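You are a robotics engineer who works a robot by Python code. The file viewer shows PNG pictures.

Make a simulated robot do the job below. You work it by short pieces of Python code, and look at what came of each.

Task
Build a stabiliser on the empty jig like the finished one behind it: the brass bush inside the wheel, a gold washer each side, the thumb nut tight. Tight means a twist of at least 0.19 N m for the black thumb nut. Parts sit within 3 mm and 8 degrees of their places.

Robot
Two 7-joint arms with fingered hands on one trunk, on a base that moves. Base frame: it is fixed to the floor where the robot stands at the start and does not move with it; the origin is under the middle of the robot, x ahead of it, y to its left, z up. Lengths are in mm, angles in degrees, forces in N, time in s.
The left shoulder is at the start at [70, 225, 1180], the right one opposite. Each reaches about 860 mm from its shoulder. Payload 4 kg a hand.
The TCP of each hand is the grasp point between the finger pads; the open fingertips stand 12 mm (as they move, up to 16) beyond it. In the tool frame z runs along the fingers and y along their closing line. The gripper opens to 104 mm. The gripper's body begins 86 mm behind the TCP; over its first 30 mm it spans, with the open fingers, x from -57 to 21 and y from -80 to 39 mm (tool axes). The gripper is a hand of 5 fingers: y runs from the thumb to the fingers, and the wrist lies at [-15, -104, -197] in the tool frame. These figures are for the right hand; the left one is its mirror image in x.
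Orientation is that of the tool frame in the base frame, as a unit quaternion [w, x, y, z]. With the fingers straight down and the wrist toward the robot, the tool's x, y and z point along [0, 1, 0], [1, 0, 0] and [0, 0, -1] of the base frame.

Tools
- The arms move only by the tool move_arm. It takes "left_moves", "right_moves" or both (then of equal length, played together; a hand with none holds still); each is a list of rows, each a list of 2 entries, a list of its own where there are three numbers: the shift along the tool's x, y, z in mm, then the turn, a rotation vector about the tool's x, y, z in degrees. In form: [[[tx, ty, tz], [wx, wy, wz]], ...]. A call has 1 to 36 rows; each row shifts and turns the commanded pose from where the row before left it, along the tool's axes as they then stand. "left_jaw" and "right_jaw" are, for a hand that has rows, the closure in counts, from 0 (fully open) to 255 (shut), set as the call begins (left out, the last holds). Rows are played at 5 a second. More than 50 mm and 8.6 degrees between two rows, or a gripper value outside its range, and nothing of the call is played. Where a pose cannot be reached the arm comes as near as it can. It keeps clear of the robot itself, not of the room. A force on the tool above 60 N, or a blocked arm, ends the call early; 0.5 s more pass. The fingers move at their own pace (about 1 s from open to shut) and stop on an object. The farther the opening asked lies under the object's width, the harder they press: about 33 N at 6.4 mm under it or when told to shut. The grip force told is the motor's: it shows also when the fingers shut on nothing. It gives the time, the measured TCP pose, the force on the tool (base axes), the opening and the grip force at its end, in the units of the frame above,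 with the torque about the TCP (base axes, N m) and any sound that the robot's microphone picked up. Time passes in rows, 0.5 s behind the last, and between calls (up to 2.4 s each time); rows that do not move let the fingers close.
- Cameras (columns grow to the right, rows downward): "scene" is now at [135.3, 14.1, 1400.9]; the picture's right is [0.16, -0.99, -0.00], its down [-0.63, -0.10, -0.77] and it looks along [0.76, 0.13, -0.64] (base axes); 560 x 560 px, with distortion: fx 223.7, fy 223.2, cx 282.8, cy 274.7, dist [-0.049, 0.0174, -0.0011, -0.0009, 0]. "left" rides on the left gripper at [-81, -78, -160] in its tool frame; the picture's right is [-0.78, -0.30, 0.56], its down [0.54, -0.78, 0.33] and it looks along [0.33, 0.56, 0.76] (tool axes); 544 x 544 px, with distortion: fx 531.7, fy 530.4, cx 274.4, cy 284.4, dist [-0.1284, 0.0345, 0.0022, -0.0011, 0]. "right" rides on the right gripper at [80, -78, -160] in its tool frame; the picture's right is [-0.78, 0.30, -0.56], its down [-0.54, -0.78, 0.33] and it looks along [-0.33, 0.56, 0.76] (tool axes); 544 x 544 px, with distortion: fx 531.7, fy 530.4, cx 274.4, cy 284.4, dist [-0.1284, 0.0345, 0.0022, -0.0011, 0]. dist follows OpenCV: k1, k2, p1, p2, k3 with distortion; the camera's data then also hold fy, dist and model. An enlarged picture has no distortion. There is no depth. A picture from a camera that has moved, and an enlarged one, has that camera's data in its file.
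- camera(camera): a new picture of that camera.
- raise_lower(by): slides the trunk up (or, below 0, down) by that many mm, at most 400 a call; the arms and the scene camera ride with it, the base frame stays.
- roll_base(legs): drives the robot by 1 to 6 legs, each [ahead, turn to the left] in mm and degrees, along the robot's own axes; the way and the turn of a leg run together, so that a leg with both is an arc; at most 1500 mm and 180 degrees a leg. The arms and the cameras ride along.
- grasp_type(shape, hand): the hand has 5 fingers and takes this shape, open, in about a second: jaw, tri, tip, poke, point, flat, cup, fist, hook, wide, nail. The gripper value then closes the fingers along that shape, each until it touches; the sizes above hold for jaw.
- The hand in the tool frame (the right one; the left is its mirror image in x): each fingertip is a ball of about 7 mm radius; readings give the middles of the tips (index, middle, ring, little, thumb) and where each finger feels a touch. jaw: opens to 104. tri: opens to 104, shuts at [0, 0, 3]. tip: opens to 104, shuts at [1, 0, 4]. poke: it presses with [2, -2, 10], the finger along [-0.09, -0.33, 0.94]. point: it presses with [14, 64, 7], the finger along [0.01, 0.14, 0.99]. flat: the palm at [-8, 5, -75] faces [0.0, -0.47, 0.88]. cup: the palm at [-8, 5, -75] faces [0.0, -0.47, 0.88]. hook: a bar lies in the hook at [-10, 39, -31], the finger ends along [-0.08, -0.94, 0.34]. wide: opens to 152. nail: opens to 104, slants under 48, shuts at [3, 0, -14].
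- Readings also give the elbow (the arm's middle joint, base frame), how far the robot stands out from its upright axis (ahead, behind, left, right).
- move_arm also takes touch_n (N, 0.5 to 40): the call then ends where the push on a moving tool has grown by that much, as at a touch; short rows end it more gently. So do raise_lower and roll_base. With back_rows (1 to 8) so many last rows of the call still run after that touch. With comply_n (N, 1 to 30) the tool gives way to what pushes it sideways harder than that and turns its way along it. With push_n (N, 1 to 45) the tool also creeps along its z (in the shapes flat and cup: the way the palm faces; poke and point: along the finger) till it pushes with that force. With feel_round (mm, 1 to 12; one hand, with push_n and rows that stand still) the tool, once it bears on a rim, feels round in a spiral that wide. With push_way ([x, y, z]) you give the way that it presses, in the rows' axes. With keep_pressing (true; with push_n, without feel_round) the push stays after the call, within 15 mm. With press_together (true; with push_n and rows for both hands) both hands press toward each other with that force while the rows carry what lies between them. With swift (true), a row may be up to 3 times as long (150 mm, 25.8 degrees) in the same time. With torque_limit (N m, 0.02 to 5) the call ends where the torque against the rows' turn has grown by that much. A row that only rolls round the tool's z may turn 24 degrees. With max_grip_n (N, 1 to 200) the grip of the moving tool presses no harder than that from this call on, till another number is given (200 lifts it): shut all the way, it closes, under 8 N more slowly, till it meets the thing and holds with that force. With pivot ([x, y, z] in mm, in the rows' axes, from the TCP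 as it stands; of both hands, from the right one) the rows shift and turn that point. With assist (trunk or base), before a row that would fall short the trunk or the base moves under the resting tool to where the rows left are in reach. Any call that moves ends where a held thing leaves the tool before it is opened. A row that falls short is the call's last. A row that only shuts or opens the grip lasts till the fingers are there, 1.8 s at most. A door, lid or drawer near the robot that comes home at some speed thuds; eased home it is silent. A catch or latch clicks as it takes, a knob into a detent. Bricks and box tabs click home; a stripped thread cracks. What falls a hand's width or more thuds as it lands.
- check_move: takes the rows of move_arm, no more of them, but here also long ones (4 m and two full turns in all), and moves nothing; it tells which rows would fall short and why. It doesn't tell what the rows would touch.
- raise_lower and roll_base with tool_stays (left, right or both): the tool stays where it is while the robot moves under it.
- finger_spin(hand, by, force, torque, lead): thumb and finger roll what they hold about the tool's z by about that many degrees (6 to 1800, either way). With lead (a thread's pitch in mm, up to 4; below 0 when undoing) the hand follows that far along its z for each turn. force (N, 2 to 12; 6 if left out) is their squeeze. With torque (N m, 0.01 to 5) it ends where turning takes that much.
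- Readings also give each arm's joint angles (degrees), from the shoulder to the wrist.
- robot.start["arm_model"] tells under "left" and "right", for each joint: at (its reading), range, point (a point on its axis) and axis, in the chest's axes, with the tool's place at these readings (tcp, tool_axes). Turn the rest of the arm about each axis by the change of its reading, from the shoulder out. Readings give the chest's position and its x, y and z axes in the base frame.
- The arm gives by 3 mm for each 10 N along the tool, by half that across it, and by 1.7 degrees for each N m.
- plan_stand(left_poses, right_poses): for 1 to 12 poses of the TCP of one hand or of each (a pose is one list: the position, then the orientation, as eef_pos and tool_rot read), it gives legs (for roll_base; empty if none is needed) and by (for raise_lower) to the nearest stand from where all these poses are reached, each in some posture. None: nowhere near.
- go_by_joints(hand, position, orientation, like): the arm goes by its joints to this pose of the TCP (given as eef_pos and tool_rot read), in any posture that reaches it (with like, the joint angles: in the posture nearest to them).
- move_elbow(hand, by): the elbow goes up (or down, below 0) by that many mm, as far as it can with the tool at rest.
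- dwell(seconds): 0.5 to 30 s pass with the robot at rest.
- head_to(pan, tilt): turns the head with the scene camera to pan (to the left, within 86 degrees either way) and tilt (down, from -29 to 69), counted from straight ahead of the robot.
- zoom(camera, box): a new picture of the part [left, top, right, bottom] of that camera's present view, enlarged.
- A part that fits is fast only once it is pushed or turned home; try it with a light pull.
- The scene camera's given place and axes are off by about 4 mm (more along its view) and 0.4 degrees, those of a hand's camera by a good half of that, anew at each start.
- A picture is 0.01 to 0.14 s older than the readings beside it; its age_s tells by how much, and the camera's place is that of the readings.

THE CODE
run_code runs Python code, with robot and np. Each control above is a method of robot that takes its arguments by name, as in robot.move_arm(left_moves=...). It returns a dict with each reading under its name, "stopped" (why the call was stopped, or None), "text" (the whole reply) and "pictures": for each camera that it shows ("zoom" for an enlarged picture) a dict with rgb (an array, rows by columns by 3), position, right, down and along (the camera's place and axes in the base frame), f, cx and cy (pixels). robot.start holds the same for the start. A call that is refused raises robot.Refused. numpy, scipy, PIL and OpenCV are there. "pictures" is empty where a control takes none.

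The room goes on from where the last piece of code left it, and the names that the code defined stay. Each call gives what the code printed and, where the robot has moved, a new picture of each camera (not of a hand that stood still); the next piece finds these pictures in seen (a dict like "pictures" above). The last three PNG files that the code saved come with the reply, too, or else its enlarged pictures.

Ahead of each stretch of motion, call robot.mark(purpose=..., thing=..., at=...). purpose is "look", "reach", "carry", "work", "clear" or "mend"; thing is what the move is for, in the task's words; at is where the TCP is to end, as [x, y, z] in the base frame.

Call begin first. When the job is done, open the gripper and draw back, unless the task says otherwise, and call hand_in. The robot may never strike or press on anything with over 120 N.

Request:
begin()

```text
The code runs in /workdir/runs/start0.
t: 0.0
left_eef_pos: [495.6, 120.5, 1122.8]
left_tool_rot: [0.001, 0.707, 0.707, -0.001]
left_force: [-0.2, 0.3, -0.1]
left_ft_torque: [-0.01, 0.01, 0.01]
left_grip_width: 103.7
left_grip_force: 0.1
left_shape: jaw
left_fingertips: [[-6.3, 57.3, 2.8], [11.5, 58.5, 3.9], [28.6, 60.0, -0.1], [43.0, 56.9, -19.3], [0.5, -59.0, 1.8]]
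left_joint angles: [90.6, 38.0, -63.0, 118.8, 66.1, -105.0, 70.9]
left_elbow: [342.5, 414.9, 1194.4]
right_eef_pos: [545.5, -247.2, 1161.0]
right_tool_rot: [0.0, 0.707, 0.707, 0.0]
right_force: [0.2, -0.8, 0.0]
right_ft_torque: [-0.01, 0.03, 0.01]
right_grip_width: 103.3
right_grip_force: 0.1
right_shape: jaw
right_fingertips: [[6.3, 58.7, 3.0], [-11.4, 58.7, 4.1], [-27.3, 59.0, 0.6], [-43.1, 57.3, -18.9], [0.1, -58.5, 2.0]]
right_joint angles: [82.2, 47.8, -45.1, 107.1, -115.4, 105.4, -135.8]
right_elbow: [301.7, -460.0, 1160.2]
trunk travel left (down, up): [-675.0, 265.0]
robot x, y, heading: [-0.0, -0.1, -0.2]
stands out: [621.0, 270.0, 489.0, 541.0]
chest position: [0.8, 0.8, 1180.8]
chest axes: [[1.0, 0.0, -0.0002], [0.0, 1.0, 0.0], [0.0002, 0.0, 1.0]]
head pan, tilt: [9.4, 39.7]
at 0 s; pictures: scene, right, left
```

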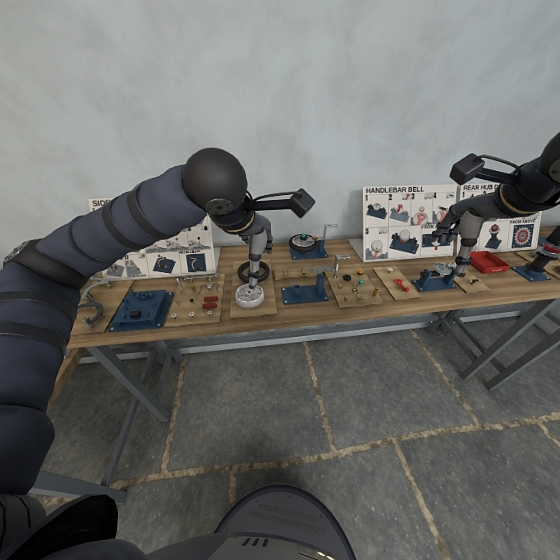

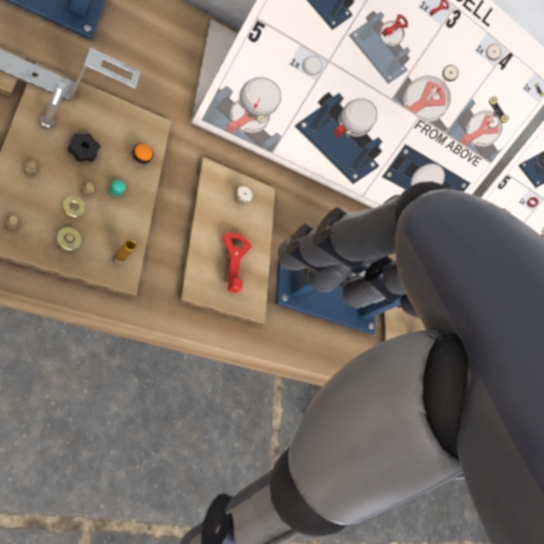

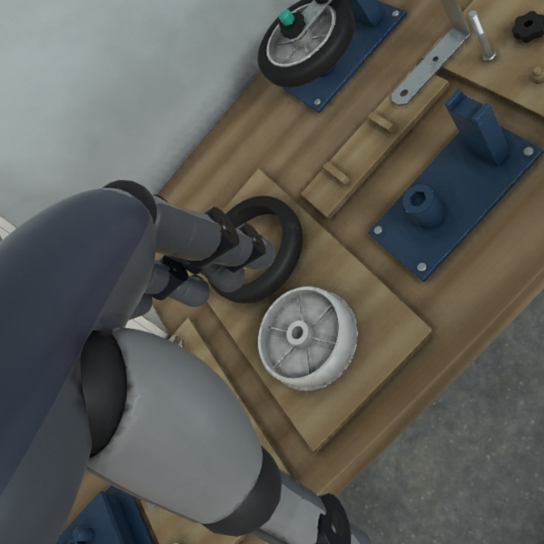

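```python
print(robot.start.keys())
for k,v in robot.start['pictures'].items():
    print(k,{a:(b if a!='rgb' else b.shape) for a,b in v.items()})
print(robot.start['arm_model'])
z1=robot.zoom(camera='scene',box=[220,210,400,330])
z2=robot.zoom(camera='scene',box=[270,215,350,295])
z3=robot.zoom(camera='left',box=[240,0,420,130])
```

```text
dict_keys(['stopped', 'text', 't', 'left_eef_pos', 'left_tool_rot', 'left_force', 'left_ft_torque', 'left_grip_width', 'left_grip_force', 'left_shape', 'left_fingertips', 'left_joint angles', 'left_elbow', 'right_eef_pos', 'right_tool_rot', 'right_force', 'right_ft_torque', 'right_grip_width', 'right_grip_force', 'right_shape', 'right_fingertips', 'right_joint angles', 'right_elbow', 'trunk travel left (down, up)', 'robot x, y, heading', 'stands out', 'chest position', 'chest axes', 'head pan, tilt', 'pictures', 'arm_model'])
scene {'position': array([ 135.3,   14.1, 1400.9]), 'right': array([ 1.641e-01, -9.864e-01, -1.000e-04]), 'down': array([-0.6303, -0.1048, -0.7693]), 'along': array([ 0.7588,  0.1263, -0.6389]), 'f': 223.7, 'cx': 282.8, 'cy': 274.7, 'fy': 223.2, 'dist': array([-0.049 ,  0.0174, -0.0011, -0.0009,  0.    ]), 'model': 'radial', 'age_s': 0.129, 'rgb': (560, 560, 3)}
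right {'position': array([ 465.8, -168.7, 1320.1]), 'right': array([ 0.2957, -0.777 ,  0.5557]), 'down': array([-0.7771, -0.5339, -0.333 ]), 'along': array([ 0.5555, -0.3334, -0.7617]), 'f': 531.7, 'cx': 274.4, 'cy': 284.4, 'fy': 530.4, 'dist': array([-0.1284,  0.0345,  0.0022, -0.0011,  0.    ]), 'model': 'radial', 'age_s': 0.118, 'rgb': (544, 544, 3)}
left {'position': array([ 416.2,   39.8, 1281.8]), 'right': array([-0.2974, -0.7764, -0.5557]), 'down': array([-0.7772,  0.5349, -0.3313]), 'along': array([ 0.5544,  0.3334, -0.7626]), 'f': 531.7, 'cx': 274.4, 'cy': 284.4, 'fy': 530.4, 'dist': array([-0.1284,  0.0345,  0.0022, -0.0011,  0.    ]), 'model': 'radial', 'age_s': 0.104, 'rgb': (544, 544, 3)}
{'left': {'at': [90.55, 37.97, -63.03, 118.83, 66.13, -105.02, 70.9], 'range': [[-66.0, 170.0], [-23.0, 147.0], [-147.0, 147.0], [2.0, 144.0], [-164.0, 164.0], [-115.0, 115.0], [-172.0, 172.0]], 'point': [[69.8, 155.0, 0.1], [69.8, 225.0, 0.1], [147.8, 286.0, 0.8], [340.8, 414.0, 11.8], [369.4, 327.6, 55.9], [389.7, 135.3, 139.8], [422.8, 135.2, 95.9]], 'axis': [[0.0, -1.0, 0.0], [-0.0098, 0.0, 1.0], [-0.7883, -0.6153, -0.0077], [0.2877, -0.3575, -0.8885], [-0.0964, 0.9122, -0.3983], [-0.755, -0.3278, -0.568], [-0.6015, 0.001, 0.7989]], 'slides': [False, False, False, False, False, False, False], 'tcp': [494.1, 120.0, -57.5], 'tool_axes': [[0.0001, 1.0, -0.0012], [1.0, -0.0001, -0.0004], [-0.0004, -0.0012, -1.0]]}, 'right': {'at': [82.18, 47.75, -45.08, 107.13, -115.43, 105.37, -135.76], 'range': [[-66.0, 170.0], [-23.0, 147.0], [-147.0, 147.0], [2.0, 144.0], [-164.0, 164.0], [-115.0, 115.0], [-172.0, 172.0]], 'point': [[69.8, -155.0, 0.1], [69.8, -225.0, 0.1], [135.7, -298.2, -9.0], [301.9, -459.7, -17.5], [357.1, -404.3, 46.7], [439.7, -262.4, 179.0], [472.8, -262.4, 135.0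]], 'axis': [[0.0, -1.0, 0.0], [-0.1359, 0.0, -0.9907], [0.6661, -0.7402, -0.0913], [-0.4216, -0.4747, 0.7726], [0.3918, 0.673, 0.6274], [-0.5575, 0.7161, -0.42], [0.6018, 0.0001, -0.7986]], 'slides': [False, False, False, False, False, False, False], 'tcp': [544.1, -247.4, -18.3], 'tool_axes': [[-0.0004, 1.0, -0.0001], [1.0, 0.0004, 0.0], [0.0, -0.0001, -1.0]]}}
at 0 s; pictures: 002_zoom.png, 003_zoom.png, 004_zoom.png
```

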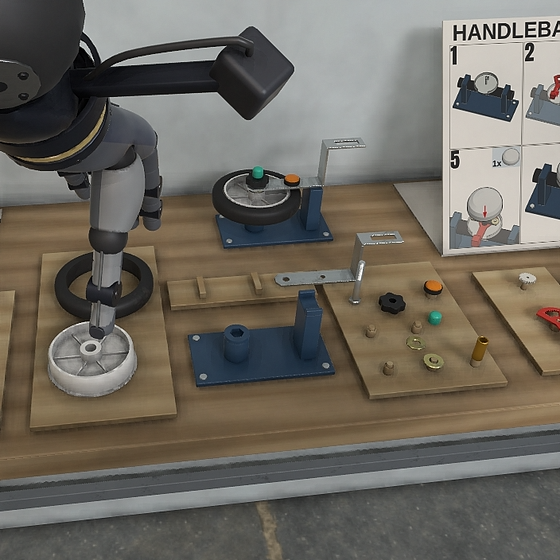

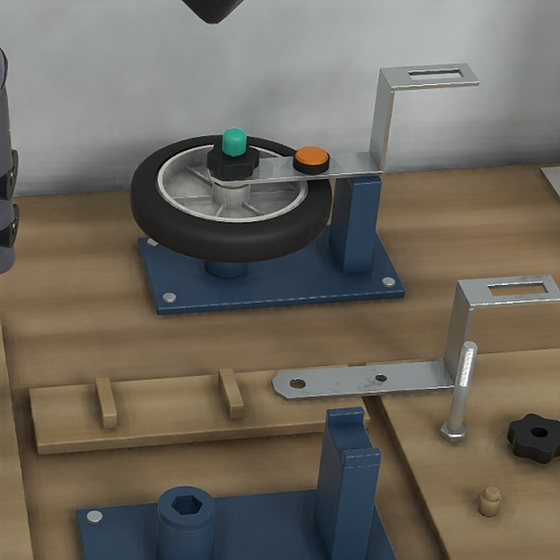

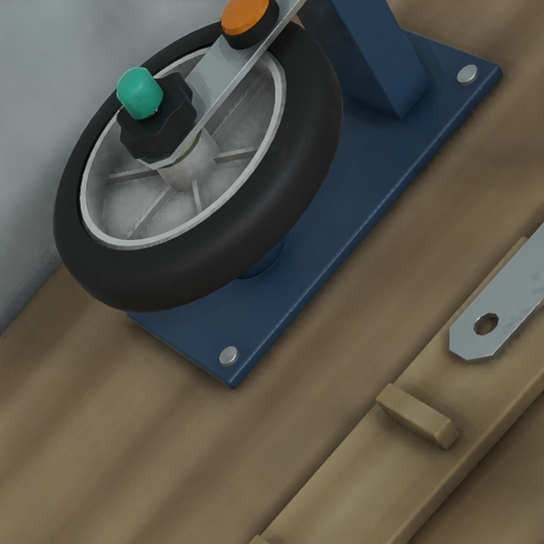

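```python
z4=robot.zoom(camera='right',box=[0,40,180,280])
z5=robot.zoom(camera='left',box=[380,0,544,164])
z6=robot.zoom(camera='scene',box=[325,255,395,325])
```

```text
at 0 s; pictures: 005_zoom.png, 006_zoom.png, 007_zoom.png
```

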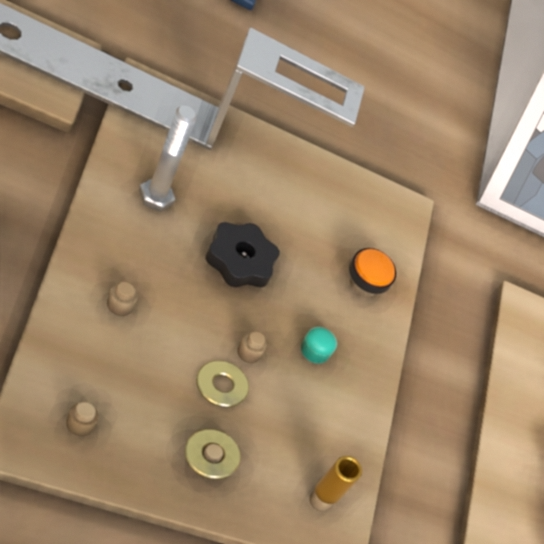

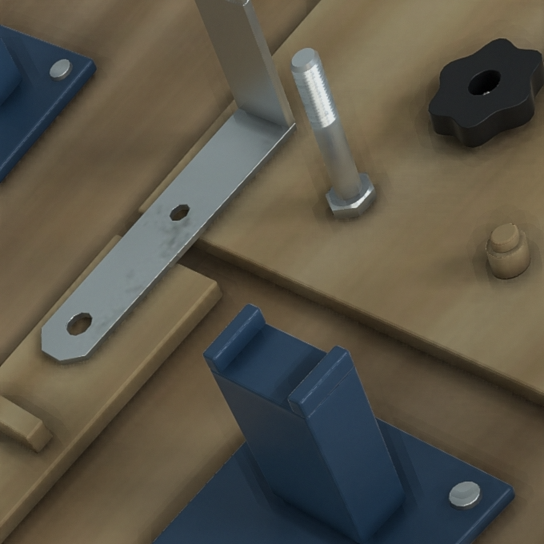

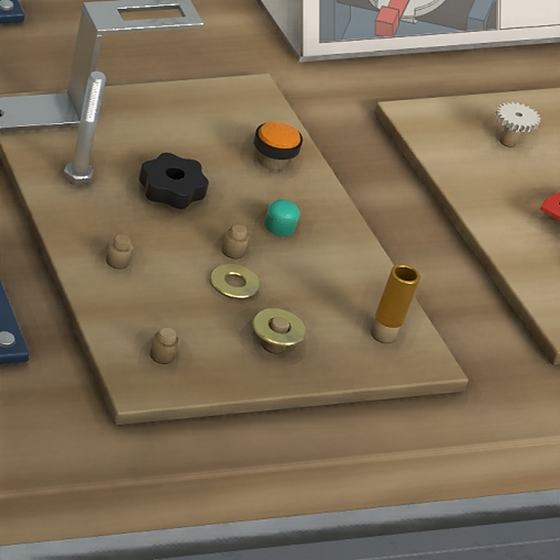

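```python
z7=robot.zoom(camera='left',box=[190,180,410,400])
z8=robot.zoom(camera='left',box=[360,80,544,290])
z9=robot.zoom(camera='scene',box=[285,220,335,270])
```

```text
at 0 s; pictures: 008_zoom.png, 009_zoom.png, 010_zoom.png
```

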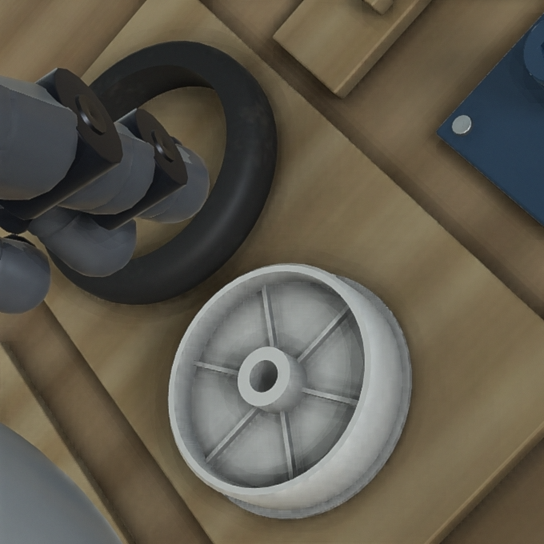

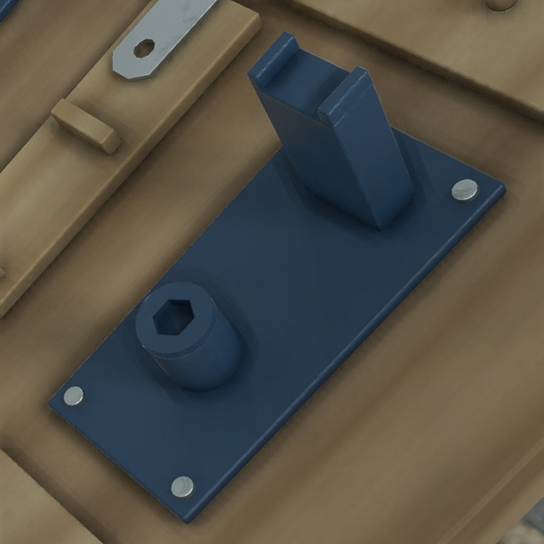

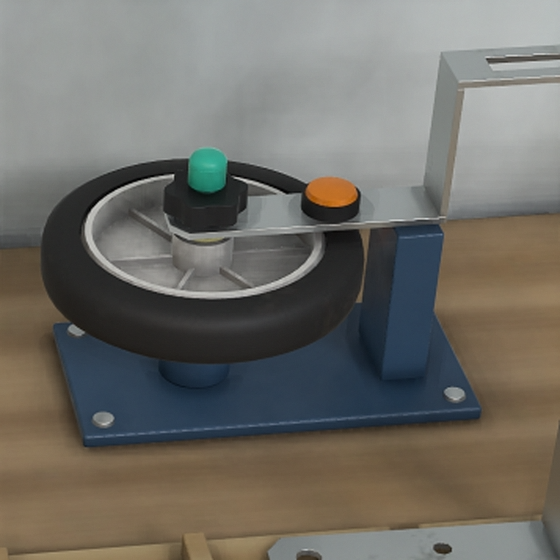

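```python
import cv2
from PIL import Image, ImageDraw
from scipy.spatial.transform import Rotation as Rot
from scipy.optimize import least_squares
np.set_printoptions(precision=2,suppress=True,linewidth=160)
def P(z): return z['pictures']['zoom'] if 'pictures' in z else z
for z in (z1,z4,z5):
    print({a:(b if a!='rgb' else b.shape) for a,b in P(z).items()})
def camR(c):
    c=P(c); R=np.array([c['right'],c['down'],c['along']],float)
    U,_,Vt=np.linalg.svd(R); return U@Vt
def ray(c,uv):
    c=P(c); fy=c.get('fy',c['f'])
    if c.get('dist') is not None and np.any(np.array(c['dist'])!=0):
        K=np.array([[c['f'],0,c['cx']],[0,fy,c['cy']],[0,0,1]])
        xy=cv2.undistortPointsIter(np.array([[uv]],float),K,np.array(c['dist'],float),None,None,(3,50,1e-9))[0,0]
    else: xy=np.array([(uv[0]-c['cx'])/c['f'],(uv[1]-c['cy'])/fy])
    d=camR(c).T@np.array([xy[0],xy[1],1.]); return np.array(c['position'],float),d/np.linalg.norm(d)
def proj(c,X):
    c=P(c); X=np.atleast_2d(X).astype(float); fy=c.get('fy',c['f'])
    p=(X-np.array(c['position']))@camR(c).T
    x,y=p[:,0]/p[:,2],p[:,1]/p[:,2]
    if c.get('dist') is not None:
        k1,k2,p1,p2,k3=c['dist']; r2=x*x+y*y; f=1+k1*r2+k2*r2*r2+k3*r2**3
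        x,y=x*f+2*p1*x*y+p2*(r2+2*x*x), y*f+p1*(r2+2*y*y)+2*p2*x*y
    return np.stack([c['f']*x+c['cx'],fy*y+c['cy']],1).squeeze()
def tri(*obs):
    A=np.zeros((3,3));b=np.zeros(3);rs=[ray(c,uv) for c,uv in obs]
    for o,d in rs:
        M=np.eye(3)-np.outer(d,d);A+=M;b+=M@o
    X=np.linalg.solve(A,b)
    return X,np.array([np.linalg.norm(np.cross(X-o,d)) for o,d in rs])
def onz(c,uv,z):
    o,d=ray(c,uv); return o+d*(z-o[2])/d[2]
print('bolt top',tri((z4,(186,113)),(z5,(304,59)),(z6,(97,77))))
print('nut hole',tri((z4,(245,250)),(z5,(485,83)),(z6,(175,174))))
print('peg',tri((z4,(125,291)),(z5,(505,237)),(z6,(122,241))))
print('br small hole',tri((z4,(125,85)),(z5,(180,212)),(z2,(381,377))))
print('br big hole',tri((z4,(10,31)),(z5,(79,323)),(z2,(297,383))))
print('washer flat',tri((z4,(223,383)),(z6,(235,280))))
print('washer peg',tri((z4,(213,454)),(z6,(279,327))))
print('bush top',tri((z4,(348,468)),(z6,(406,273))))
print('refl top',tri((z4,(374,267)),(z6,(279,134))))
print('cap top',tri((z4,(320,340)),(z6,(284,208))))
print('socket',tri((z8,(174,317)),(z2,(187,504))))
print('wheel hub',tri((z7,(263,376)),(z1,(91,347))))
print('model cap',tri((z3,(137,84)),(z9,(208,155))))
print('model refl',tri((z3,(245,12)),(z9,(331,189))))
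print('model rivet',tri((z3,(228,355)),(z9,(103,418))),tri((z3,(467,73)),(z9,(454,394))))
```

```text
{'position': array([ 135.3,   14.1, 1400.9]), 'right': array([ 0.16, -0.99, -0.  ]), 'down': array([-0.63, -0.1 , -0.77]), 'along': array([ 0.76,  0.13, -0.64]), 'f': 686.6, 'cx': 193.8, 'cy': 294.3, 'age_s': 0.129, 'rgb': (560, 560, 3)}
{'position': array([ 465.8, -168.7, 1320.1]), 'right': array([ 0.3 , -0.78,  0.56]), 'down': array([-0.78, -0.53, -0.33]), 'along': array([ 0.56, -0.33, -0.76]), 'f': 1125.6, 'cx': 656.2, 'cy': 553.3, 'age_s': 0.118, 'rgb': (544, 544, 3)}
{'position': array([ 416.2,   39.8, 1281.8]), 'right': array([-0.3 , -0.78, -0.56]), 'down': array([-0.78,  0.53, -0.33]), 'along': array([ 0.55,  0.33, -0.76]), 'f': 1561.0, 'cx': -312.0, 'cy': 903.4, 'age_s': 0.104, 'rgb': (544, 544, 3)}
bolt top (array([806.98, -76.72, 915.48]), array([3.07, 3.07, 3.65]))
nut hole (array([ 803.61, -121.13,  865.25]), array([3.19, 3.31, 3.55]))
peg (array([749.39, -94.37, 866.09]), array([2.64, 3.1 , 3.04]))
br small hole (array([849.17, -37.  , 856.53]), array([3.19, 2.89, 3.11]))
br big hole (array([836.91,   9.85, 855.6 ]), array([2.92, 2.86, 3.04]))
washer flat (array([ 751.93, -145.76,  845.4 ]), array([1.1, 1.1]))
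washer peg (array([ 713.43, -159.72,  855.13]), array([0.77, 0.77]))
bush top (array([ 729.1 , -208.97,  880.61]), array([0.77, 0.77]))
refl top (array([ 847.74, -171.45,  859.22]), array([1.6, 1.6]))
cap top (array([ 795.06, -169.66,  855.52]), array([1.15, 1.15]))
socket (array([696.23,  56.98, 880.38]), array([1.8, 1.8]))
wheel hub (array([650.07, 213.34, 876.84]), array([0.43, 0.43]))
model cap (array([944.9 ,  60.44, 949.49]), array([2.41, 2.41]))
model refl (array([962.15,  15.37, 930.36]), array([2.25, 2.25]))
model rivet (array([937.65,  94.8 , 832.29]), array([1.76, 1.76])) (array([955.55, -40.69, 849.11]), array([3.05, 3.05]))
at 0 s; pictures: none, as the robot has not moved
```

```python
S0=robot.start['pictures']
def zat(cam,X,half=45,ref=None):
    c=(ref or cur)[cam]; u,v=proj(c,X)
    return P(robot.zoom(camera=cam,box=[int(round(u-half)),int(round(v-half)),int(round(u+half)),int(round(v+half))]))
cur=S0
a1=zat('right',[752,-146,850],45)
a2=zat('right',[729,-195,865],45)
a3=zat('right',[820,-150,860],50)
```

```text
at 0 s; pictures: 011_zoom.png, 012_zoom.png, 013_zoom.png
```

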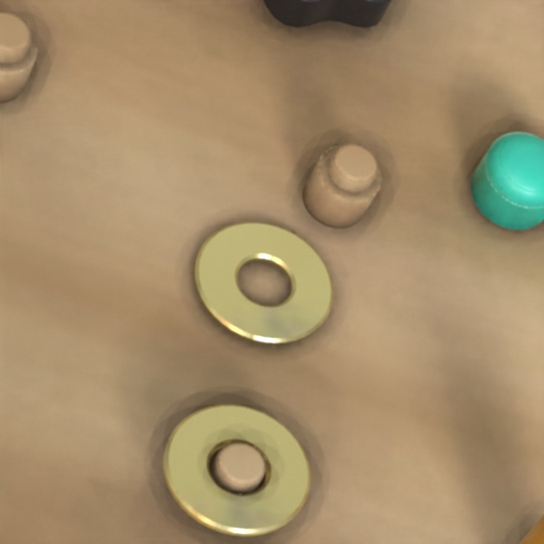

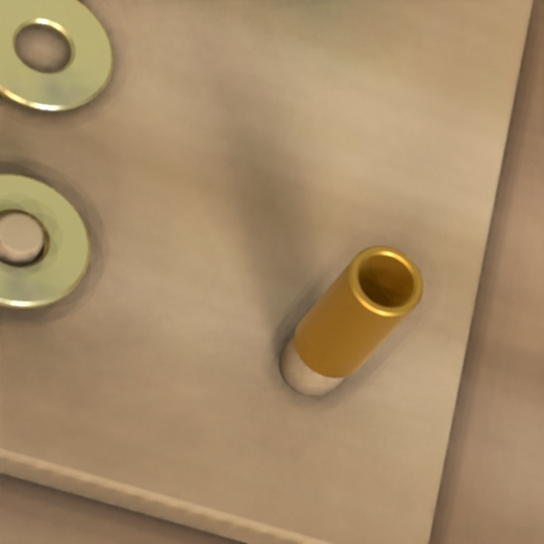

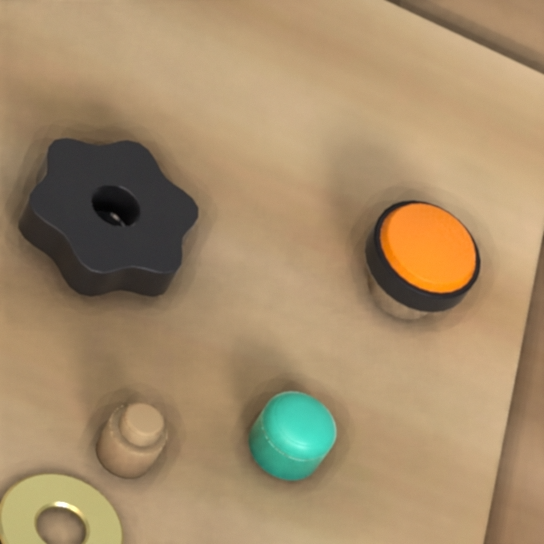

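```python
a4=zat('left',[696,57,872],45)
a5=P(robot.zoom(camera='left',box=[435,0,525,90]))
a6=P(robot.zoom(camera='left',box=[255,0,345,90]))
```

```text
at 0 s; pictures: 014_zoom.png, 015_zoom.png, 016_zoom.png
```

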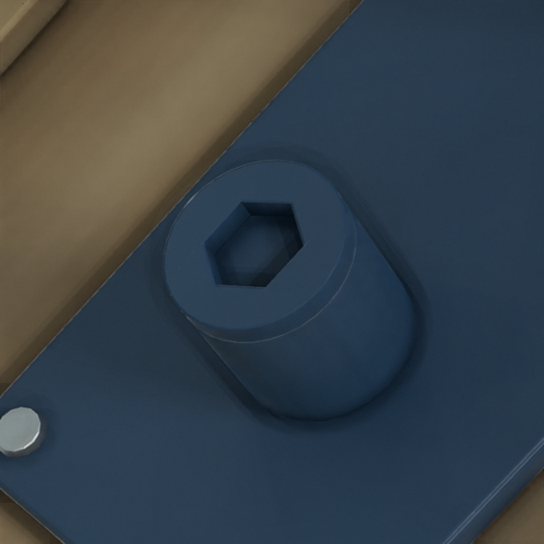

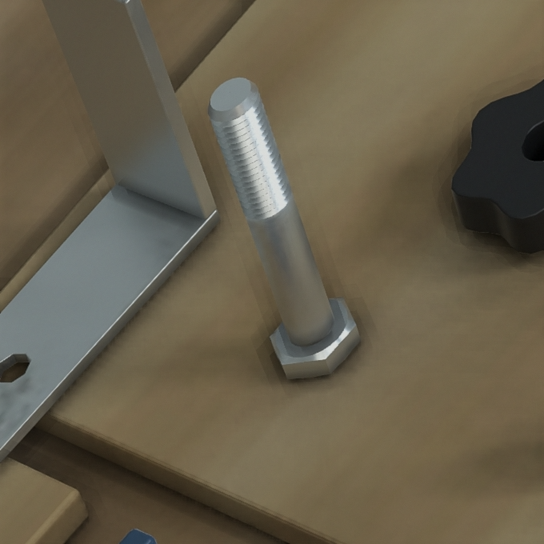

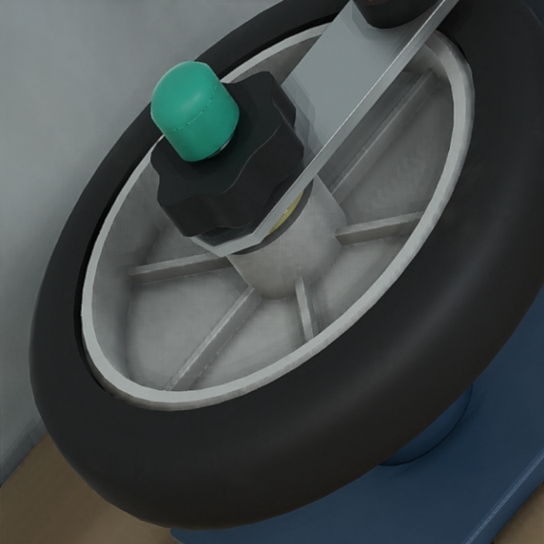

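```python
OBS=[]  # (cam, pic, uv, name, sigma_px)
def ob(cam,c,name,uv,s=1.0): OBS.append((cam,P(c),np.array(uv,float),name,s))
CAL={k:np.zeros(6) for k in ('scene','left','right')}
def fix(c,cam,cal=None):
    c=dict(P(c)); x=(CAL[cam] if cal is None else cal); R=camR(c)
    c['position']=np.array(c['position'])+R.T@x[:3]
    R2=Rot.from_rotvec(np.radians(x[3:])).as_matrix()@R
    c['right'],c['down'],c['along']=R2; return c
PTS={}
def bundle(verbose=True):
    names=sorted({o[3] for o in OBS}); names=[n for n in names if sum(o[3]==n for o in OBS)>1]
    obs=[o for o in OBS if o[3] in names]
    X0=[tri(*[(fix(o[1],o[0]),o[2]) for o in obs if o[3]==n])[0] for n in names]
    cams=['scene','left','right']; sig={'scene':[2.5,2.5,4,.3,.3,.3],'left':[1.6,1.6,2.4,.2,.2,.2],'right':[1.6,1.6,2.4,.2,.2,.2]}
    def res(x):
        cal={c:x[6*i:6*i+6] for i,c in enumerate(cams)}; X=x[18:].reshape(-1,3); r=[]
        for cam,c,uv,n,s in obs: r+=list((proj(fix(c,cam,cal[cam]),X[names.index(n)])-uv)/s)
        for c in cams: r+=list(cal[c]/sig[c])
        return np.array(r)
    s=least_squares(res,np.concatenate([CAL[c] for c in cams]+X0),loss='soft_l1',f_scale=2.)
    cov=np.linalg.inv(s.jac.T@s.jac); sd=np.sqrt(np.diag(cov))
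    for i,c in enumerate(cams):
        CAL[c]=s.x[6*i:6*i+6]
        if verbose: print(c,CAL[c],'+-',sd[6*i:6*i+6])
    r=res(s.x)[:2*len(obs)].reshape(-1,2)
    for i,n in enumerate(names):
        PTS[n]=s.x[18+3*i:21+3*i]
        if verbose: print(n,PTS[n],'+-',sd[18+3*i:21+3*i],[(o[0][0],round(float(np.linalg.norm(r[j])*o[4]),1)) for j,o in enumerate(obs) if o[3]==n])
ob('right',z4,'bolt',(186,113),1.5);ob('left',a5,'bolt',(232,94),1.5);ob('scene',z6,'bolt',(97,77),1.5)
ob('right',a3,'nut',(116,205));ob('left',z5,'nut',(485,83));ob('scene',z6,'nut',(175,174))
ob('right',z4,'peg1',(125,291));ob('left',z5,'peg1',(505,237));ob('scene',z6,'peg1',(122,241))
ob('right',z4,'brs',(125,85));ob('left',z5,'brs',(180,212));ob('scene',z2,'brs',(381,377))
ob('right',z4,'brb',(10,31));ob('left',z5,'brb',(79,323));ob('scene',z2,'brb',(297,383))
ob('right',a1,'wflat',(264,280));ob('scene',z6,'wflat',(235,280))
ob('right',a1,'wpegtop',(240,466));ob('scene',z6,'wpegtop',(280,324))
ob('right',a1,'peg2',(353,166));ob('scene',z6,'peg2',(238,230))
ob('right',z4,'peg3',(85,412));ob('scene',z6,'peg3',(167,334))
ob('right',a2,'bush',(386,281));ob('scene',z6,'bush',(406,273))
ob('right',a3,'refl',(430,245),1.5);ob('scene',z6,'refl',(279,134),1.5)
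ob('left',a4,'sock',(255,244));ob('scene',z2,'sock',(187,504))
ob('left',z7,'hub',(263,376));ob('scene',z1,'hub',(91,347))
ob('left',z3,'mriv1',(228,355));ob('scene',z9,'mriv1',(103,418))
ob('left',z3,'mriv2',(467,73));ob('scene',z9,'mriv2',(454,394))
ob('left',z8,'jriv1',(73,395));ob('scene',z2,'jriv1',(94,515))
ob('left',z8,'jriv2',(182,486));ob('scene',z1,'jriv2',(202,376))
ob('left',z8,'jriv3',(464,189));ob('scene',z1,'jriv3',(325,365))
ob('right',z4,'trayNE',(433,201),1.5);ob('scene',z6,'trayNE',(268,74),1.5)
bundle()
d=PTS['jriv3']-PTS['jriv2'];print('jig dir',np.degrees(np.arctan2(d[1],d[0])),np.linalg.norm(d))
d=PTS['mriv2']-PTS['mriv1'];print('model dir',np.degrees(np.arctan2(d[1],d[0])),np.linalg.norm(d))
d=PTS['brs']-PTS['brb'];print('bracket dir',np.degrees(np.arctan2(d[1],d[0])),np.linalg.norm(d))
for uv in [(100,345),(300,325),(450,307)]: print(onz(fix(S0['scene'],'scene'),uv,838))
```

```text
scene [ 1.37 -0.92 -2.53 -0.23 -0.1   0.25] +- [2.02 2.11 3.1  0.18 0.17 0.2 ]
left [-0.35 -0.12  1.23 -0.05  0.07  0.1 ] +- [1.39 1.36 1.95 0.16 0.17 0.16]
right [-0.48  0.44 -0.15  0.2   0.11 -0.07] +- [1.51 1.38 2.01 0.18 0.19 0.16]
bolt [802.41 -76.96 922.35] +- [4.98 1.75 5.03] [('r', 0.9), ('l', 0.9), ('s', 1.6)]
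brb [831.45   8.59 863.06] +- [5.58 1.94 5.93] [('r', 0.3), ('l', 0.2), ('s', 0.1)]
brs [843.74 -37.59 863.73] +- [5.74 1.84 5.96] [('r', 0.2), ('l', 0.5), ('s', 0.6)]
bush [ 715.68 -206.73  899.03] +- [4.05 2.36 5.4 ] [('r', 0.0), ('s', 0.0)]
hub [645.   208.98 887.43] +- [4.13 3.65 6.45] [('l', 0.1), ('s', 0.4)]
jriv1 [709.43 104.17 858.73] +- [4.56 2.44 6.22] [('l', 0.1), ('s', 0.2)]
jriv2 [649.98  86.37 858.52] +- [4.11 2.25 6.8 ] [('l', 0.3), ('s', 1.1)]
jriv3 [688.6  -44.85 860.  ] +- [4.6  1.85 6.81] [('l', 0.2), ('s', 0.6)]
mriv1 [907.51  90.89 860.01] +- [9.25 2.66 8.  ] [('l', 0.1), ('s', 0.1)]
mriv2 [949.47 -40.43 858.16] +- [9.38 2.07 7.71] [('l', 0.1), ('s', 0.1)]
nut [ 799.19 -120.76  872.36] +- [5.05 1.93 5.7 ] [('r', 0.7), ('l', 0.8), ('s', 0.6)]
peg1 [745.25 -94.29 873.25] +- [4.34 1.78 5.49] [('r', 0.4), ('l', 0.3), ('s', 0.4)]
peg2 [ 760.58 -146.74  874.2 ] +- [4.63 2.01 5.73] [('r', 0.3), ('s', 0.8)]
peg3 [ 687.46 -111.48  874.12] +- [3.69 1.78 5.38] [('r', 0.7), ('s', 0.7)]
refl [ 831.47 -170.71  877.72] +- [5.97 2.29 6.3 ] [('r', 0.0), ('s', 0.0)]
sock [690.22  55.64 891.47] +- [4.04 1.96 5.57] [('l', 0.1), ('s', 0.3)]
trayNE [ 905.47 -176.24  860.05] +- [7.88 2.57 7.3 ] [('r', 0.0), ('s', 0.0)]
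wflat [ 739.31 -145.54  863.27] +- [4.35 2.   5.78] [('r', 0.2), ('s', 0.6)]
wpegtop [ 701.85 -159.21  874.4 ] +- [3.84 2.02 5.5 ] [('r', 0.1), ('s', 0.1)]
jig dir -73.60050832748651 136.7932094263158
model dir -72.2824069205937 137.86860396056883
bracket dir -75.0958230474249 47.78843193325949
[400.31 595.18 838.  ]
[575.59  29.49 838.  ]
[ 735.32 -477.27  838.  ]
at 0 s; pictures: none, as the robot has not moved
```

```python
AM=robot.start['arm_model']
def fk(hand,q,chest):
    m=AM[hand]; R=np.eye(3); t=np.zeros(3); pts=[]
    for i in range(7):
        p=np.array(m['point'][i]); a=np.array(m['axis'][i]); a=a/np.linalg.norm(a)
        pts.append(R@p+t+chest)
        Ri=Rot.from_rotvec(a*np.radians(q[i]-m['at'][i])).as_matrix()
        t=t+R@(p-Ri@p); R=R@Ri
    return R@np.array(m['tcp'])+t+chest, R@np.array(m['tool_axes']).T, np.array(pts)
def Rdown(yaw):
    c,s=np.cos(np.radians(yaw)),np.sin(np.radians(yaw))
    return np.array([[-s,c,0],[c,s,0],[0,0,-1.]]).T
def quat(R):
    x,y,z,w=Rot.from_matrix(R).as_quat(); return [w,x,y,z]
def q2R(q): return Rot.from_quat([q[1],q[2],q[3],q[0]]).as_matrix()
def ik(hand,p,R,chest,q0=None):
    m=AM[hand]; rg=np.array(m['range']); q0=np.array(m['at'] if q0 is None else q0,float); mid=rg.mean(1); hw=(rg[:,1]-rg[:,0])/2
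    def res(q):
        pp,RR,_=fk(hand,q,chest)
        return np.concatenate([pp-p,np.degrees(Rot.from_matrix(RR@R.T).as_rotvec())*3,0.3*((q-mid)/hw)**3])
    s=least_squares(res,np.clip(q0,rg[:,0]+1,rg[:,1]-1),bounds=(rg[:,0],rg[:,1]))
    return s.x,np.linalg.norm(s.fun[:6]),fk(hand,s.x,chest)[2][3]
for chest in ([200,0,1180],[200,0,1250],[250,0,1250]):
    print(chest)
    for hand,n,p,yaws in [('right','sock',[690,56,950],[0,20,45]),('right','sock high',[690,56,1020],[20]),('right','bolt',[802,-77,905],[0,30]),('right','bush',[716,-207,890],[0,30]),('right','refl',[831,-171,872],[0,30]),('right','br',[853,-75,920],[15]),
      ('left','tyre',[755,240,865],[0,-30]),('left','wheel',[645,209,865],[0,-30]),('left','sock',[690,56,960],[0,-30]),('left','obs',[641,265,990],[-60,-90])]:
        for y in yaws:
            q,e,el=ik(hand,np.array(p,float),Rdown(y),np.array(chest,float)); print(' ',hand,n,y,q.round(0),round(e,1),el.round(0))
print(onz(fix(S0['scene'],'scene'),(285,485),300))
```

```text
[200, 0, 1180]
  right sock 0 [ 103.    8. -109.  107. -120.   77.  -74.] 0.0 [ 592. -253. 1248.]
  right sock 20 [  98.   16. -104.  110. -125.   69.  -96.] 0.0 [ 590. -296. 1219.]
  right sock 45 [  95.   22. -101.  108. -118.   53. -128.] 0.0 [ 582. -331. 1203.]
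  right sock high 20 [ 107.   16. -101.  110. -114.   70.  -99.] 0.0 [ 579. -299. 1270.]
  right bolt 0 [  90.   28. -104.   97. -129.   66.  -99.] 0.0 [ 569. -365. 1176.]
  right bolt 30 [  89.   34. -102.   95. -117.   47. -138.] 0.0 [ 553. -396. 1170.]
  right bush 0 [  77.   57.  -93.  120. -139.   68. -106.] 0.0 [ 462. -490. 1135.]
  right bush 30 [  81.   62.  -96.  115. -120.   46. -146.] 0.0 [ 440. -507. 1150.]
  right refl 0 [  83.   39. -100.   93. -131.   58. -111.] 0.0 [ 535. -419. 1145.]
  right refl 30 [  86.   43. -103.   87. -107.   39. -156.] 0.0 [ 525. -434. 1156.]
  right br 15 [  90.   27. -101.   84. -119.   53. -126.] 0.0 [ 572. -359. 1177.]
  left tyre 0 [ 57.  56. -70. 110.  40. -67.  58.] 0.0 [ 444.  486. 1076.]
  left tyre -30 [ 51.  57. -60. 104.  62. -54.  13.] 0.0 [ 425.  494. 1066.]
  left wheel 0 [ 52.  62. -74. 132.  30. -76.  74.] 0.0 [ 411.  506. 1078.]
  left wheel -30 [ 41.  67. -59. 128.  48. -56.  32.] 0.0 [ 374.  521. 1077.]
  left sock 0 [ 95.  31. -99. 121.  53. -83.  94.] 0.0 [ 562.  378. 1201.]
  left sock -30 [ 81.  40. -84. 120.  55. -70.  54.] 0.0 [ 532.  422. 1140.]
  left obs -60 [ 57.  77. -52. 119. 100. -64. -23.] 0.0 [ 353.  543. 1141.]
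  left obs -90 [ 68.  70. -62. 107. 115. -78. -56.] 0.0 [ 394.  529. 1140.]
[200, 0, 1250]
  right sock 0 [  93.    7. -112.  104. -130.   77.  -72.] 0.0 [ 599. -248. 1260.]
  right sock 20 [  88.   15. -106.  107. -136.   67.  -94.] 0.0 [ 593. -292. 1233.]
  right sock 45 [  86.   21. -104.  105. -128.   51. -126.] 0.0 [ 583. -327. 1223.]
  right sock high 20 [  98.   16. -104.  110. -125.   69.  -96.] 0.0 [ 590. -296. 1289.]
  right bolt 0 [  82.   27. -105.   92. -138.   62.  -96.] 0.0 [ 569. -357. 1202.]
  right bolt 30 [  82.   32. -104.   90. -124.   41. -135.] 0.0 [ 555. -386. 1204.]
  right bush 0 [  66.   54.  -91.  115. -149.   64. -104.] 0.0 [ 459. -482. 1164.]
  right bush 30 [  72.   59.  -98.  110. -130.   39. -142.] 0.0 [ 446. -498. 1191.]
  right refl 0 [  75.   37. -100.   87. -139.   53. -108.] 0.0 [ 536. -407. 1177.]
  right refl 30 [  81.   39. -108.   81. -111.   30. -153.] 0.0 [ 533. -418. 1201.]
  right br 15 [  83.   26. -103.   80. -126.   48. -123.] 0.0 [ 573. -350. 1208.]
  left tyre 0 [ 43.  51. -63. 104.  31. -62.  56.] 0.0 [ 429.  470. 1096.]
  left tyre -30 [ 40.  53. -55.  98.  56. -49.   9.] 0.0 [ 415.  477. 1093.]
  left wheel 0 [ 33.  57. -64. 125.  19. -71.  69.] 0.0 [ 384.  491. 1090.]
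  left wheel -30 [ 28.  61. -55. 121.  39. -51.  29.] 0.0 [ 360.  507. 1103.]
  left sock 0 [ 79.  31. -96. 118.  39. -85.  92.] 0.0 [ 557.  378. 1192.]
  left sock -30 [ 66.  39. -80. 118.  43. -69.  51.] 0.0 [ 516.  418. 1143.]
  left obs -60 [ 41.  75. -46. 118.  93. -58. -26.] 0.0 [ 346.  540. 1183.]
  left obs -90 [ 54.  68. -57. 106. 109. -73. -61.] 0.0 [ 388.  525. 1178.]
[250, 0, 1250]
  right sock 0 [  95.    5. -114.  112. -130.   81.  -62.] 0.0 [ 649. -236. 1273.]
  right sock 20 [  89.   14. -109.  116. -138.   72.  -85.] 0.0 [ 644. -286. 1240.]
  right sock 45 [  83.   22. -102.  115. -135.   58. -118.] 0.0 [ 630. -333. 1210.]
  right sock high 20 [ 100.   15. -106.  118. -126.   72.  -86.] 0.0 [ 640. -289. 1302.]
  right bolt 0 [  81.   30. -106.  104. -142.   68.  -90.] 0.0 [ 611. -374. 1200.]
  right bolt 30 [  78.   37. -101.  102. -133.   48. -128.] 0.0 [ 587. -410. 1189.]
  right bush 0 [  59.   59.  -88.  124. -154.   68. -101.] 0.0 [ 483. -496. 1155.]
  right bush 30 [  63.   65.  -90.  120. -137.   44. -139.] 0.0 [ 461. -515. 1177.]
  right refl 0 [  72.   42.  -98.   99. -145.   58. -103.] 0.0 [ 565. -432. 1169.]
  right refl 30 [  78.   46. -105.   94. -124.   34. -143.] 0.0 [ 557. -448. 1193.]
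  right br 15 [  81.   31. -102.   93. -133.   54. -115.] 0.0 [ 610. -377. 1203.]
  left tyre 0 [ 38.  56. -62. 114.  27. -64.  61.] 0.0 [ 450.  489. 1099.]
  left tyre -30 [ 34.  59. -54. 108.  51. -48.  16.] 0.0 [ 432.  499. 1102.]
  left wheel 0 [ 23.  60. -60. 134.  13. -74.  72.] 0.0 [ 401.  501. 1087.]
  left wheel -30 [ 20.  66. -53. 129.  32. -50.  36.] 0.0 [ 381.  521. 1116.]
  left sock 0 [  82.   31. -101.  127.   38.  -89.  101.] 0.0 [ 610.  377. 1203.]
  left sock -30 [ 66.  41. -83. 128.  39. -73.  58.] 0.0 [ 559.  428. 1145.]
  left obs -60 [ 23.  83. -32. 127.  93. -52. -24.] 0.0 [ 356.  551. 1209.]
  left obs -90 [ 43.  75. -49. 116. 109. -69. -59.] 0.0 [ 397.  540. 1188.]
[255.11  19.04 300.  ]
at 0 s; pictures: none, as the robot has not moved
```

```python
a7=P(robot.zoom(camera='right',box=[10,65,100,155]))
a8=P(robot.zoom(camera='left',box=[420,70,510,160]))
a9=P(robot.zoom(camera='scene',box=[220,245,290,315]))
a10=P(robot.zoom(camera='scene',box=[275,255,345,325]))
Image.fromarray(np.hstack([a7['rgb'],a8['rgb']])).save('p1.png')
Image.fromarray(np.hstack([a9['rgb'],a10['rgb']])).save('p2.png')
```

```text
at 0 s; pictures: p1.png, p2.png
```

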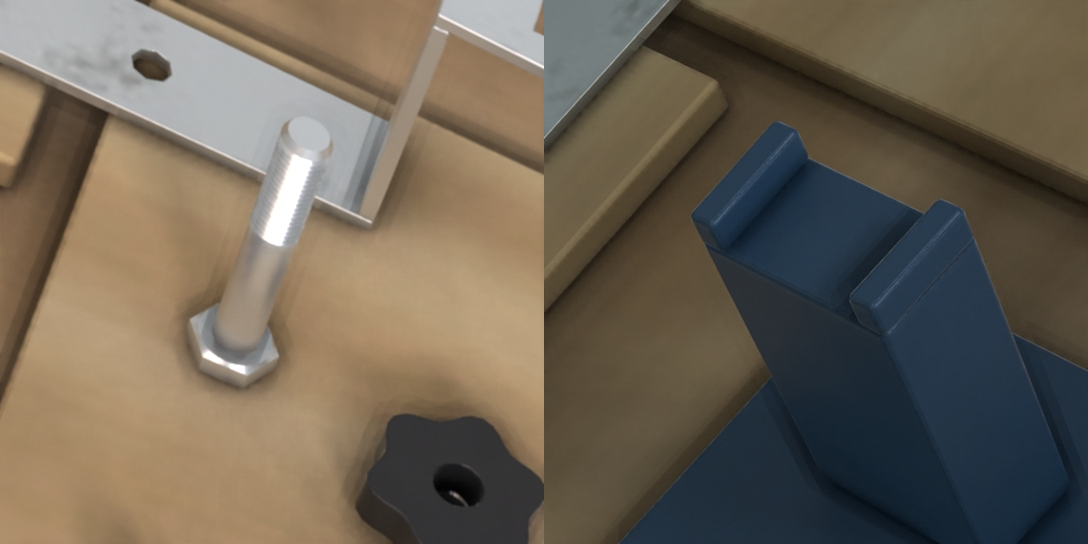

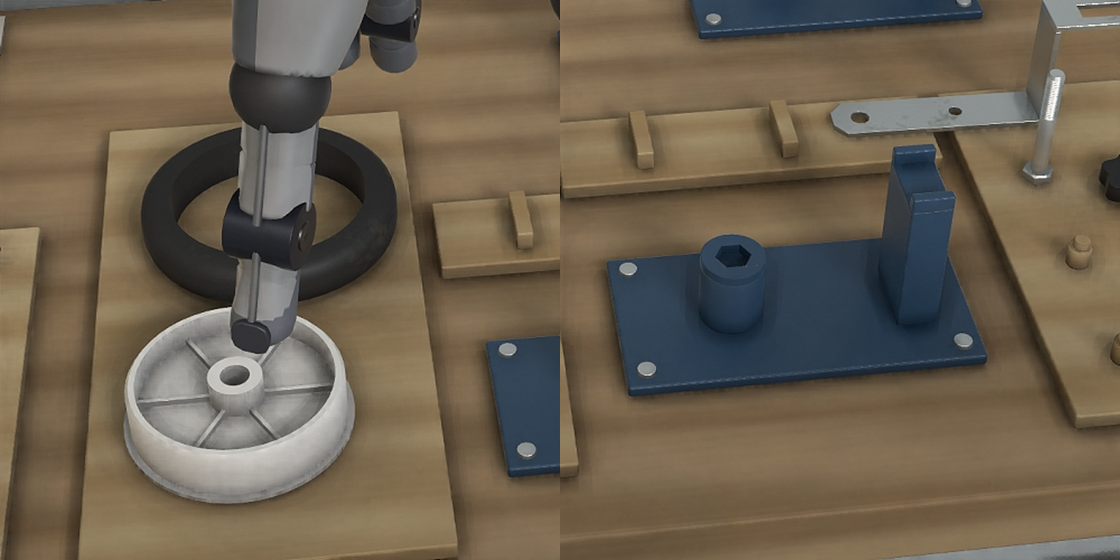

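```python
OBS[:]=[o for o in OBS if not (o[3]=='bolt' and o[0]=='right')]
ob('right',a7,'bolt',(307,134),1.2); ob('right',a7,'brs',(152,65)); ob('right',a7,'nut',(458,485))
ob('scene',a9,'hub',(234,375));ob('scene',a10,'sock',(173,255));ob('scene',a10,'jriv1',(68,268.5));ob('scene',a10,'jriv2',(86,369));ob('scene',a10,'jriv3',(403,340))
robot.mark(purpose='reach',thing='bolt',at=[725,-247,1161])
r=robot.roll_base(legs=[[180,0]])
print(r['text'])
```

```text
t: 1.9
left_eef_pos: [673.4, 117.5, 1121.1]
left_tool_rot: [0.0, 0.709, 0.705, 0.0]
left_force: [-1.2, -0.6, -0.5]
left_ft_torque: [0.0, 0.03, 0.0]
left_grip_width: 103.6
left_grip_force: 0.1
left_shape: jaw
left_fingertips: [[-6.3, 57.3, 2.8], [11.5, 58.5, 3.9], [28.6, 60.0, -0.1], [43.0, 56.9, -19.3], [0.5, -59.0, 1.8]]
left_joint angles: [90.6, 38.0, -63.0, 118.8, 66.1, -105.0, 70.9]
left_elbow: [520.7, 413.3, 1193.5]
right_eef_pos: [723.5, -249.8, 1160.0]
right_tool_rot: [-0.001, 0.709, 0.706, -0.001]
right_force: [-0.3, 0.3, 0.2]
right_ft_torque: [0.01, 0.02, 0.0]
right_grip_width: 103.9
right_grip_force: 0.0
right_shape: jaw
right_fingertips: [[6.3, 58.7, 3.0], [-11.4, 58.7, 4.1], [-27.3, 59.0, 0.6], [-43.1, 57.3, -18.9], [0.1, -58.5, 2.0]]
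right_joint angles: [82.2, 47.8, -45.1, 107.1, -115.4, 105.4, -135.8]
right_elbow: [478.7, -460.9, 1158.6]
trunk travel left (down, up): [-675.0, 265.0]
robot x, y, heading: [177.9, 3.0, -0.1]
stands out: [622.0, 270.0, 489.0, 541.0]
chest position: [179.6, -0.4, 1179.9]
chest axes: [[1.0, -0.0034, -0.0017], [0.0034, 1.0, 0.0001], [0.0017, -0.0001, 1.0]]
head pan, tilt: [9.4, 39.7]
at 2 s; pictures: scene, right, left
```

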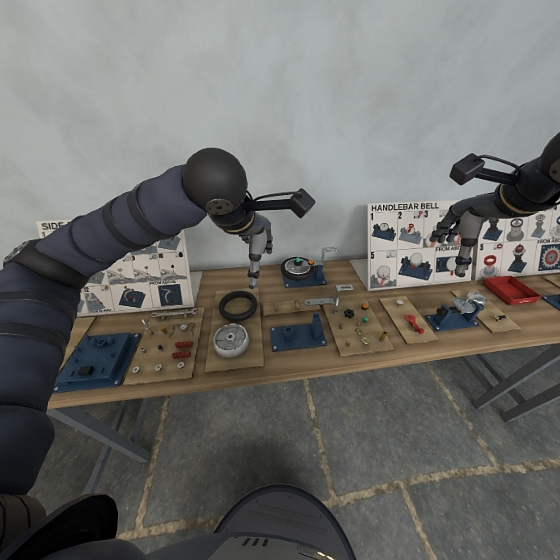

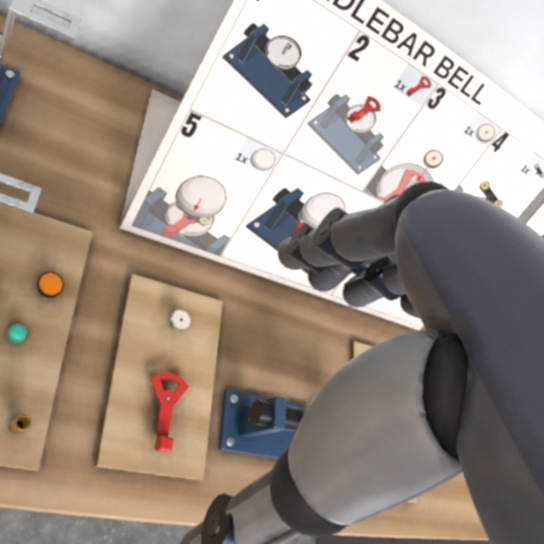

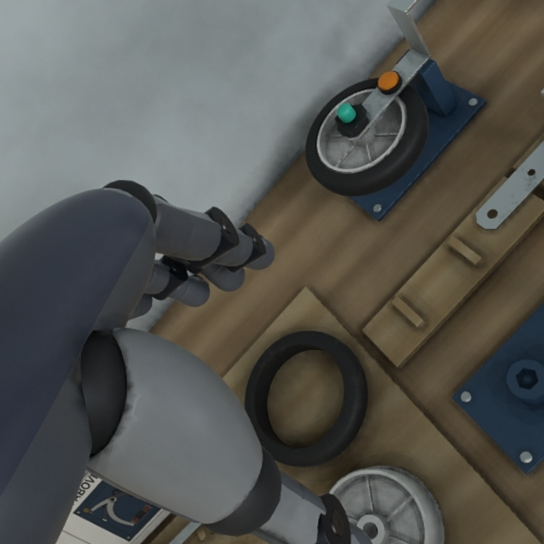

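```python
cur=S1=dict(seen)
b1=P(robot.zoom(camera='scene',box=[315,275,405,365]))
b2=P(robot.zoom(camera='scene',box=[255,275,345,365]))
b3=P(robot.zoom(camera='scene',box=[195,280,285,370]))
b4=P(robot.zoom(camera='scene',box=[268,225,358,315]))
def sv(name,*ps): Image.fromarray(np.hstack([np.array(Image.fromarray(P(p)['rgb'] if isinstance(p,dict) else p).crop((0,0,560,560))) for p in ps])).save(name)
sv('p1.png',b1,b2); sv('p2.png',b3,b4)
b5=P(robot.zoom(camera='left',box=[300,60,440,200])); b6=P(robot.zoom(camera='left',box=[235,325,380,470]))
sv('p3.png',b5,b6)
```

```text
at 2 s; pictures: p1.png, p2.png, p3.png
```

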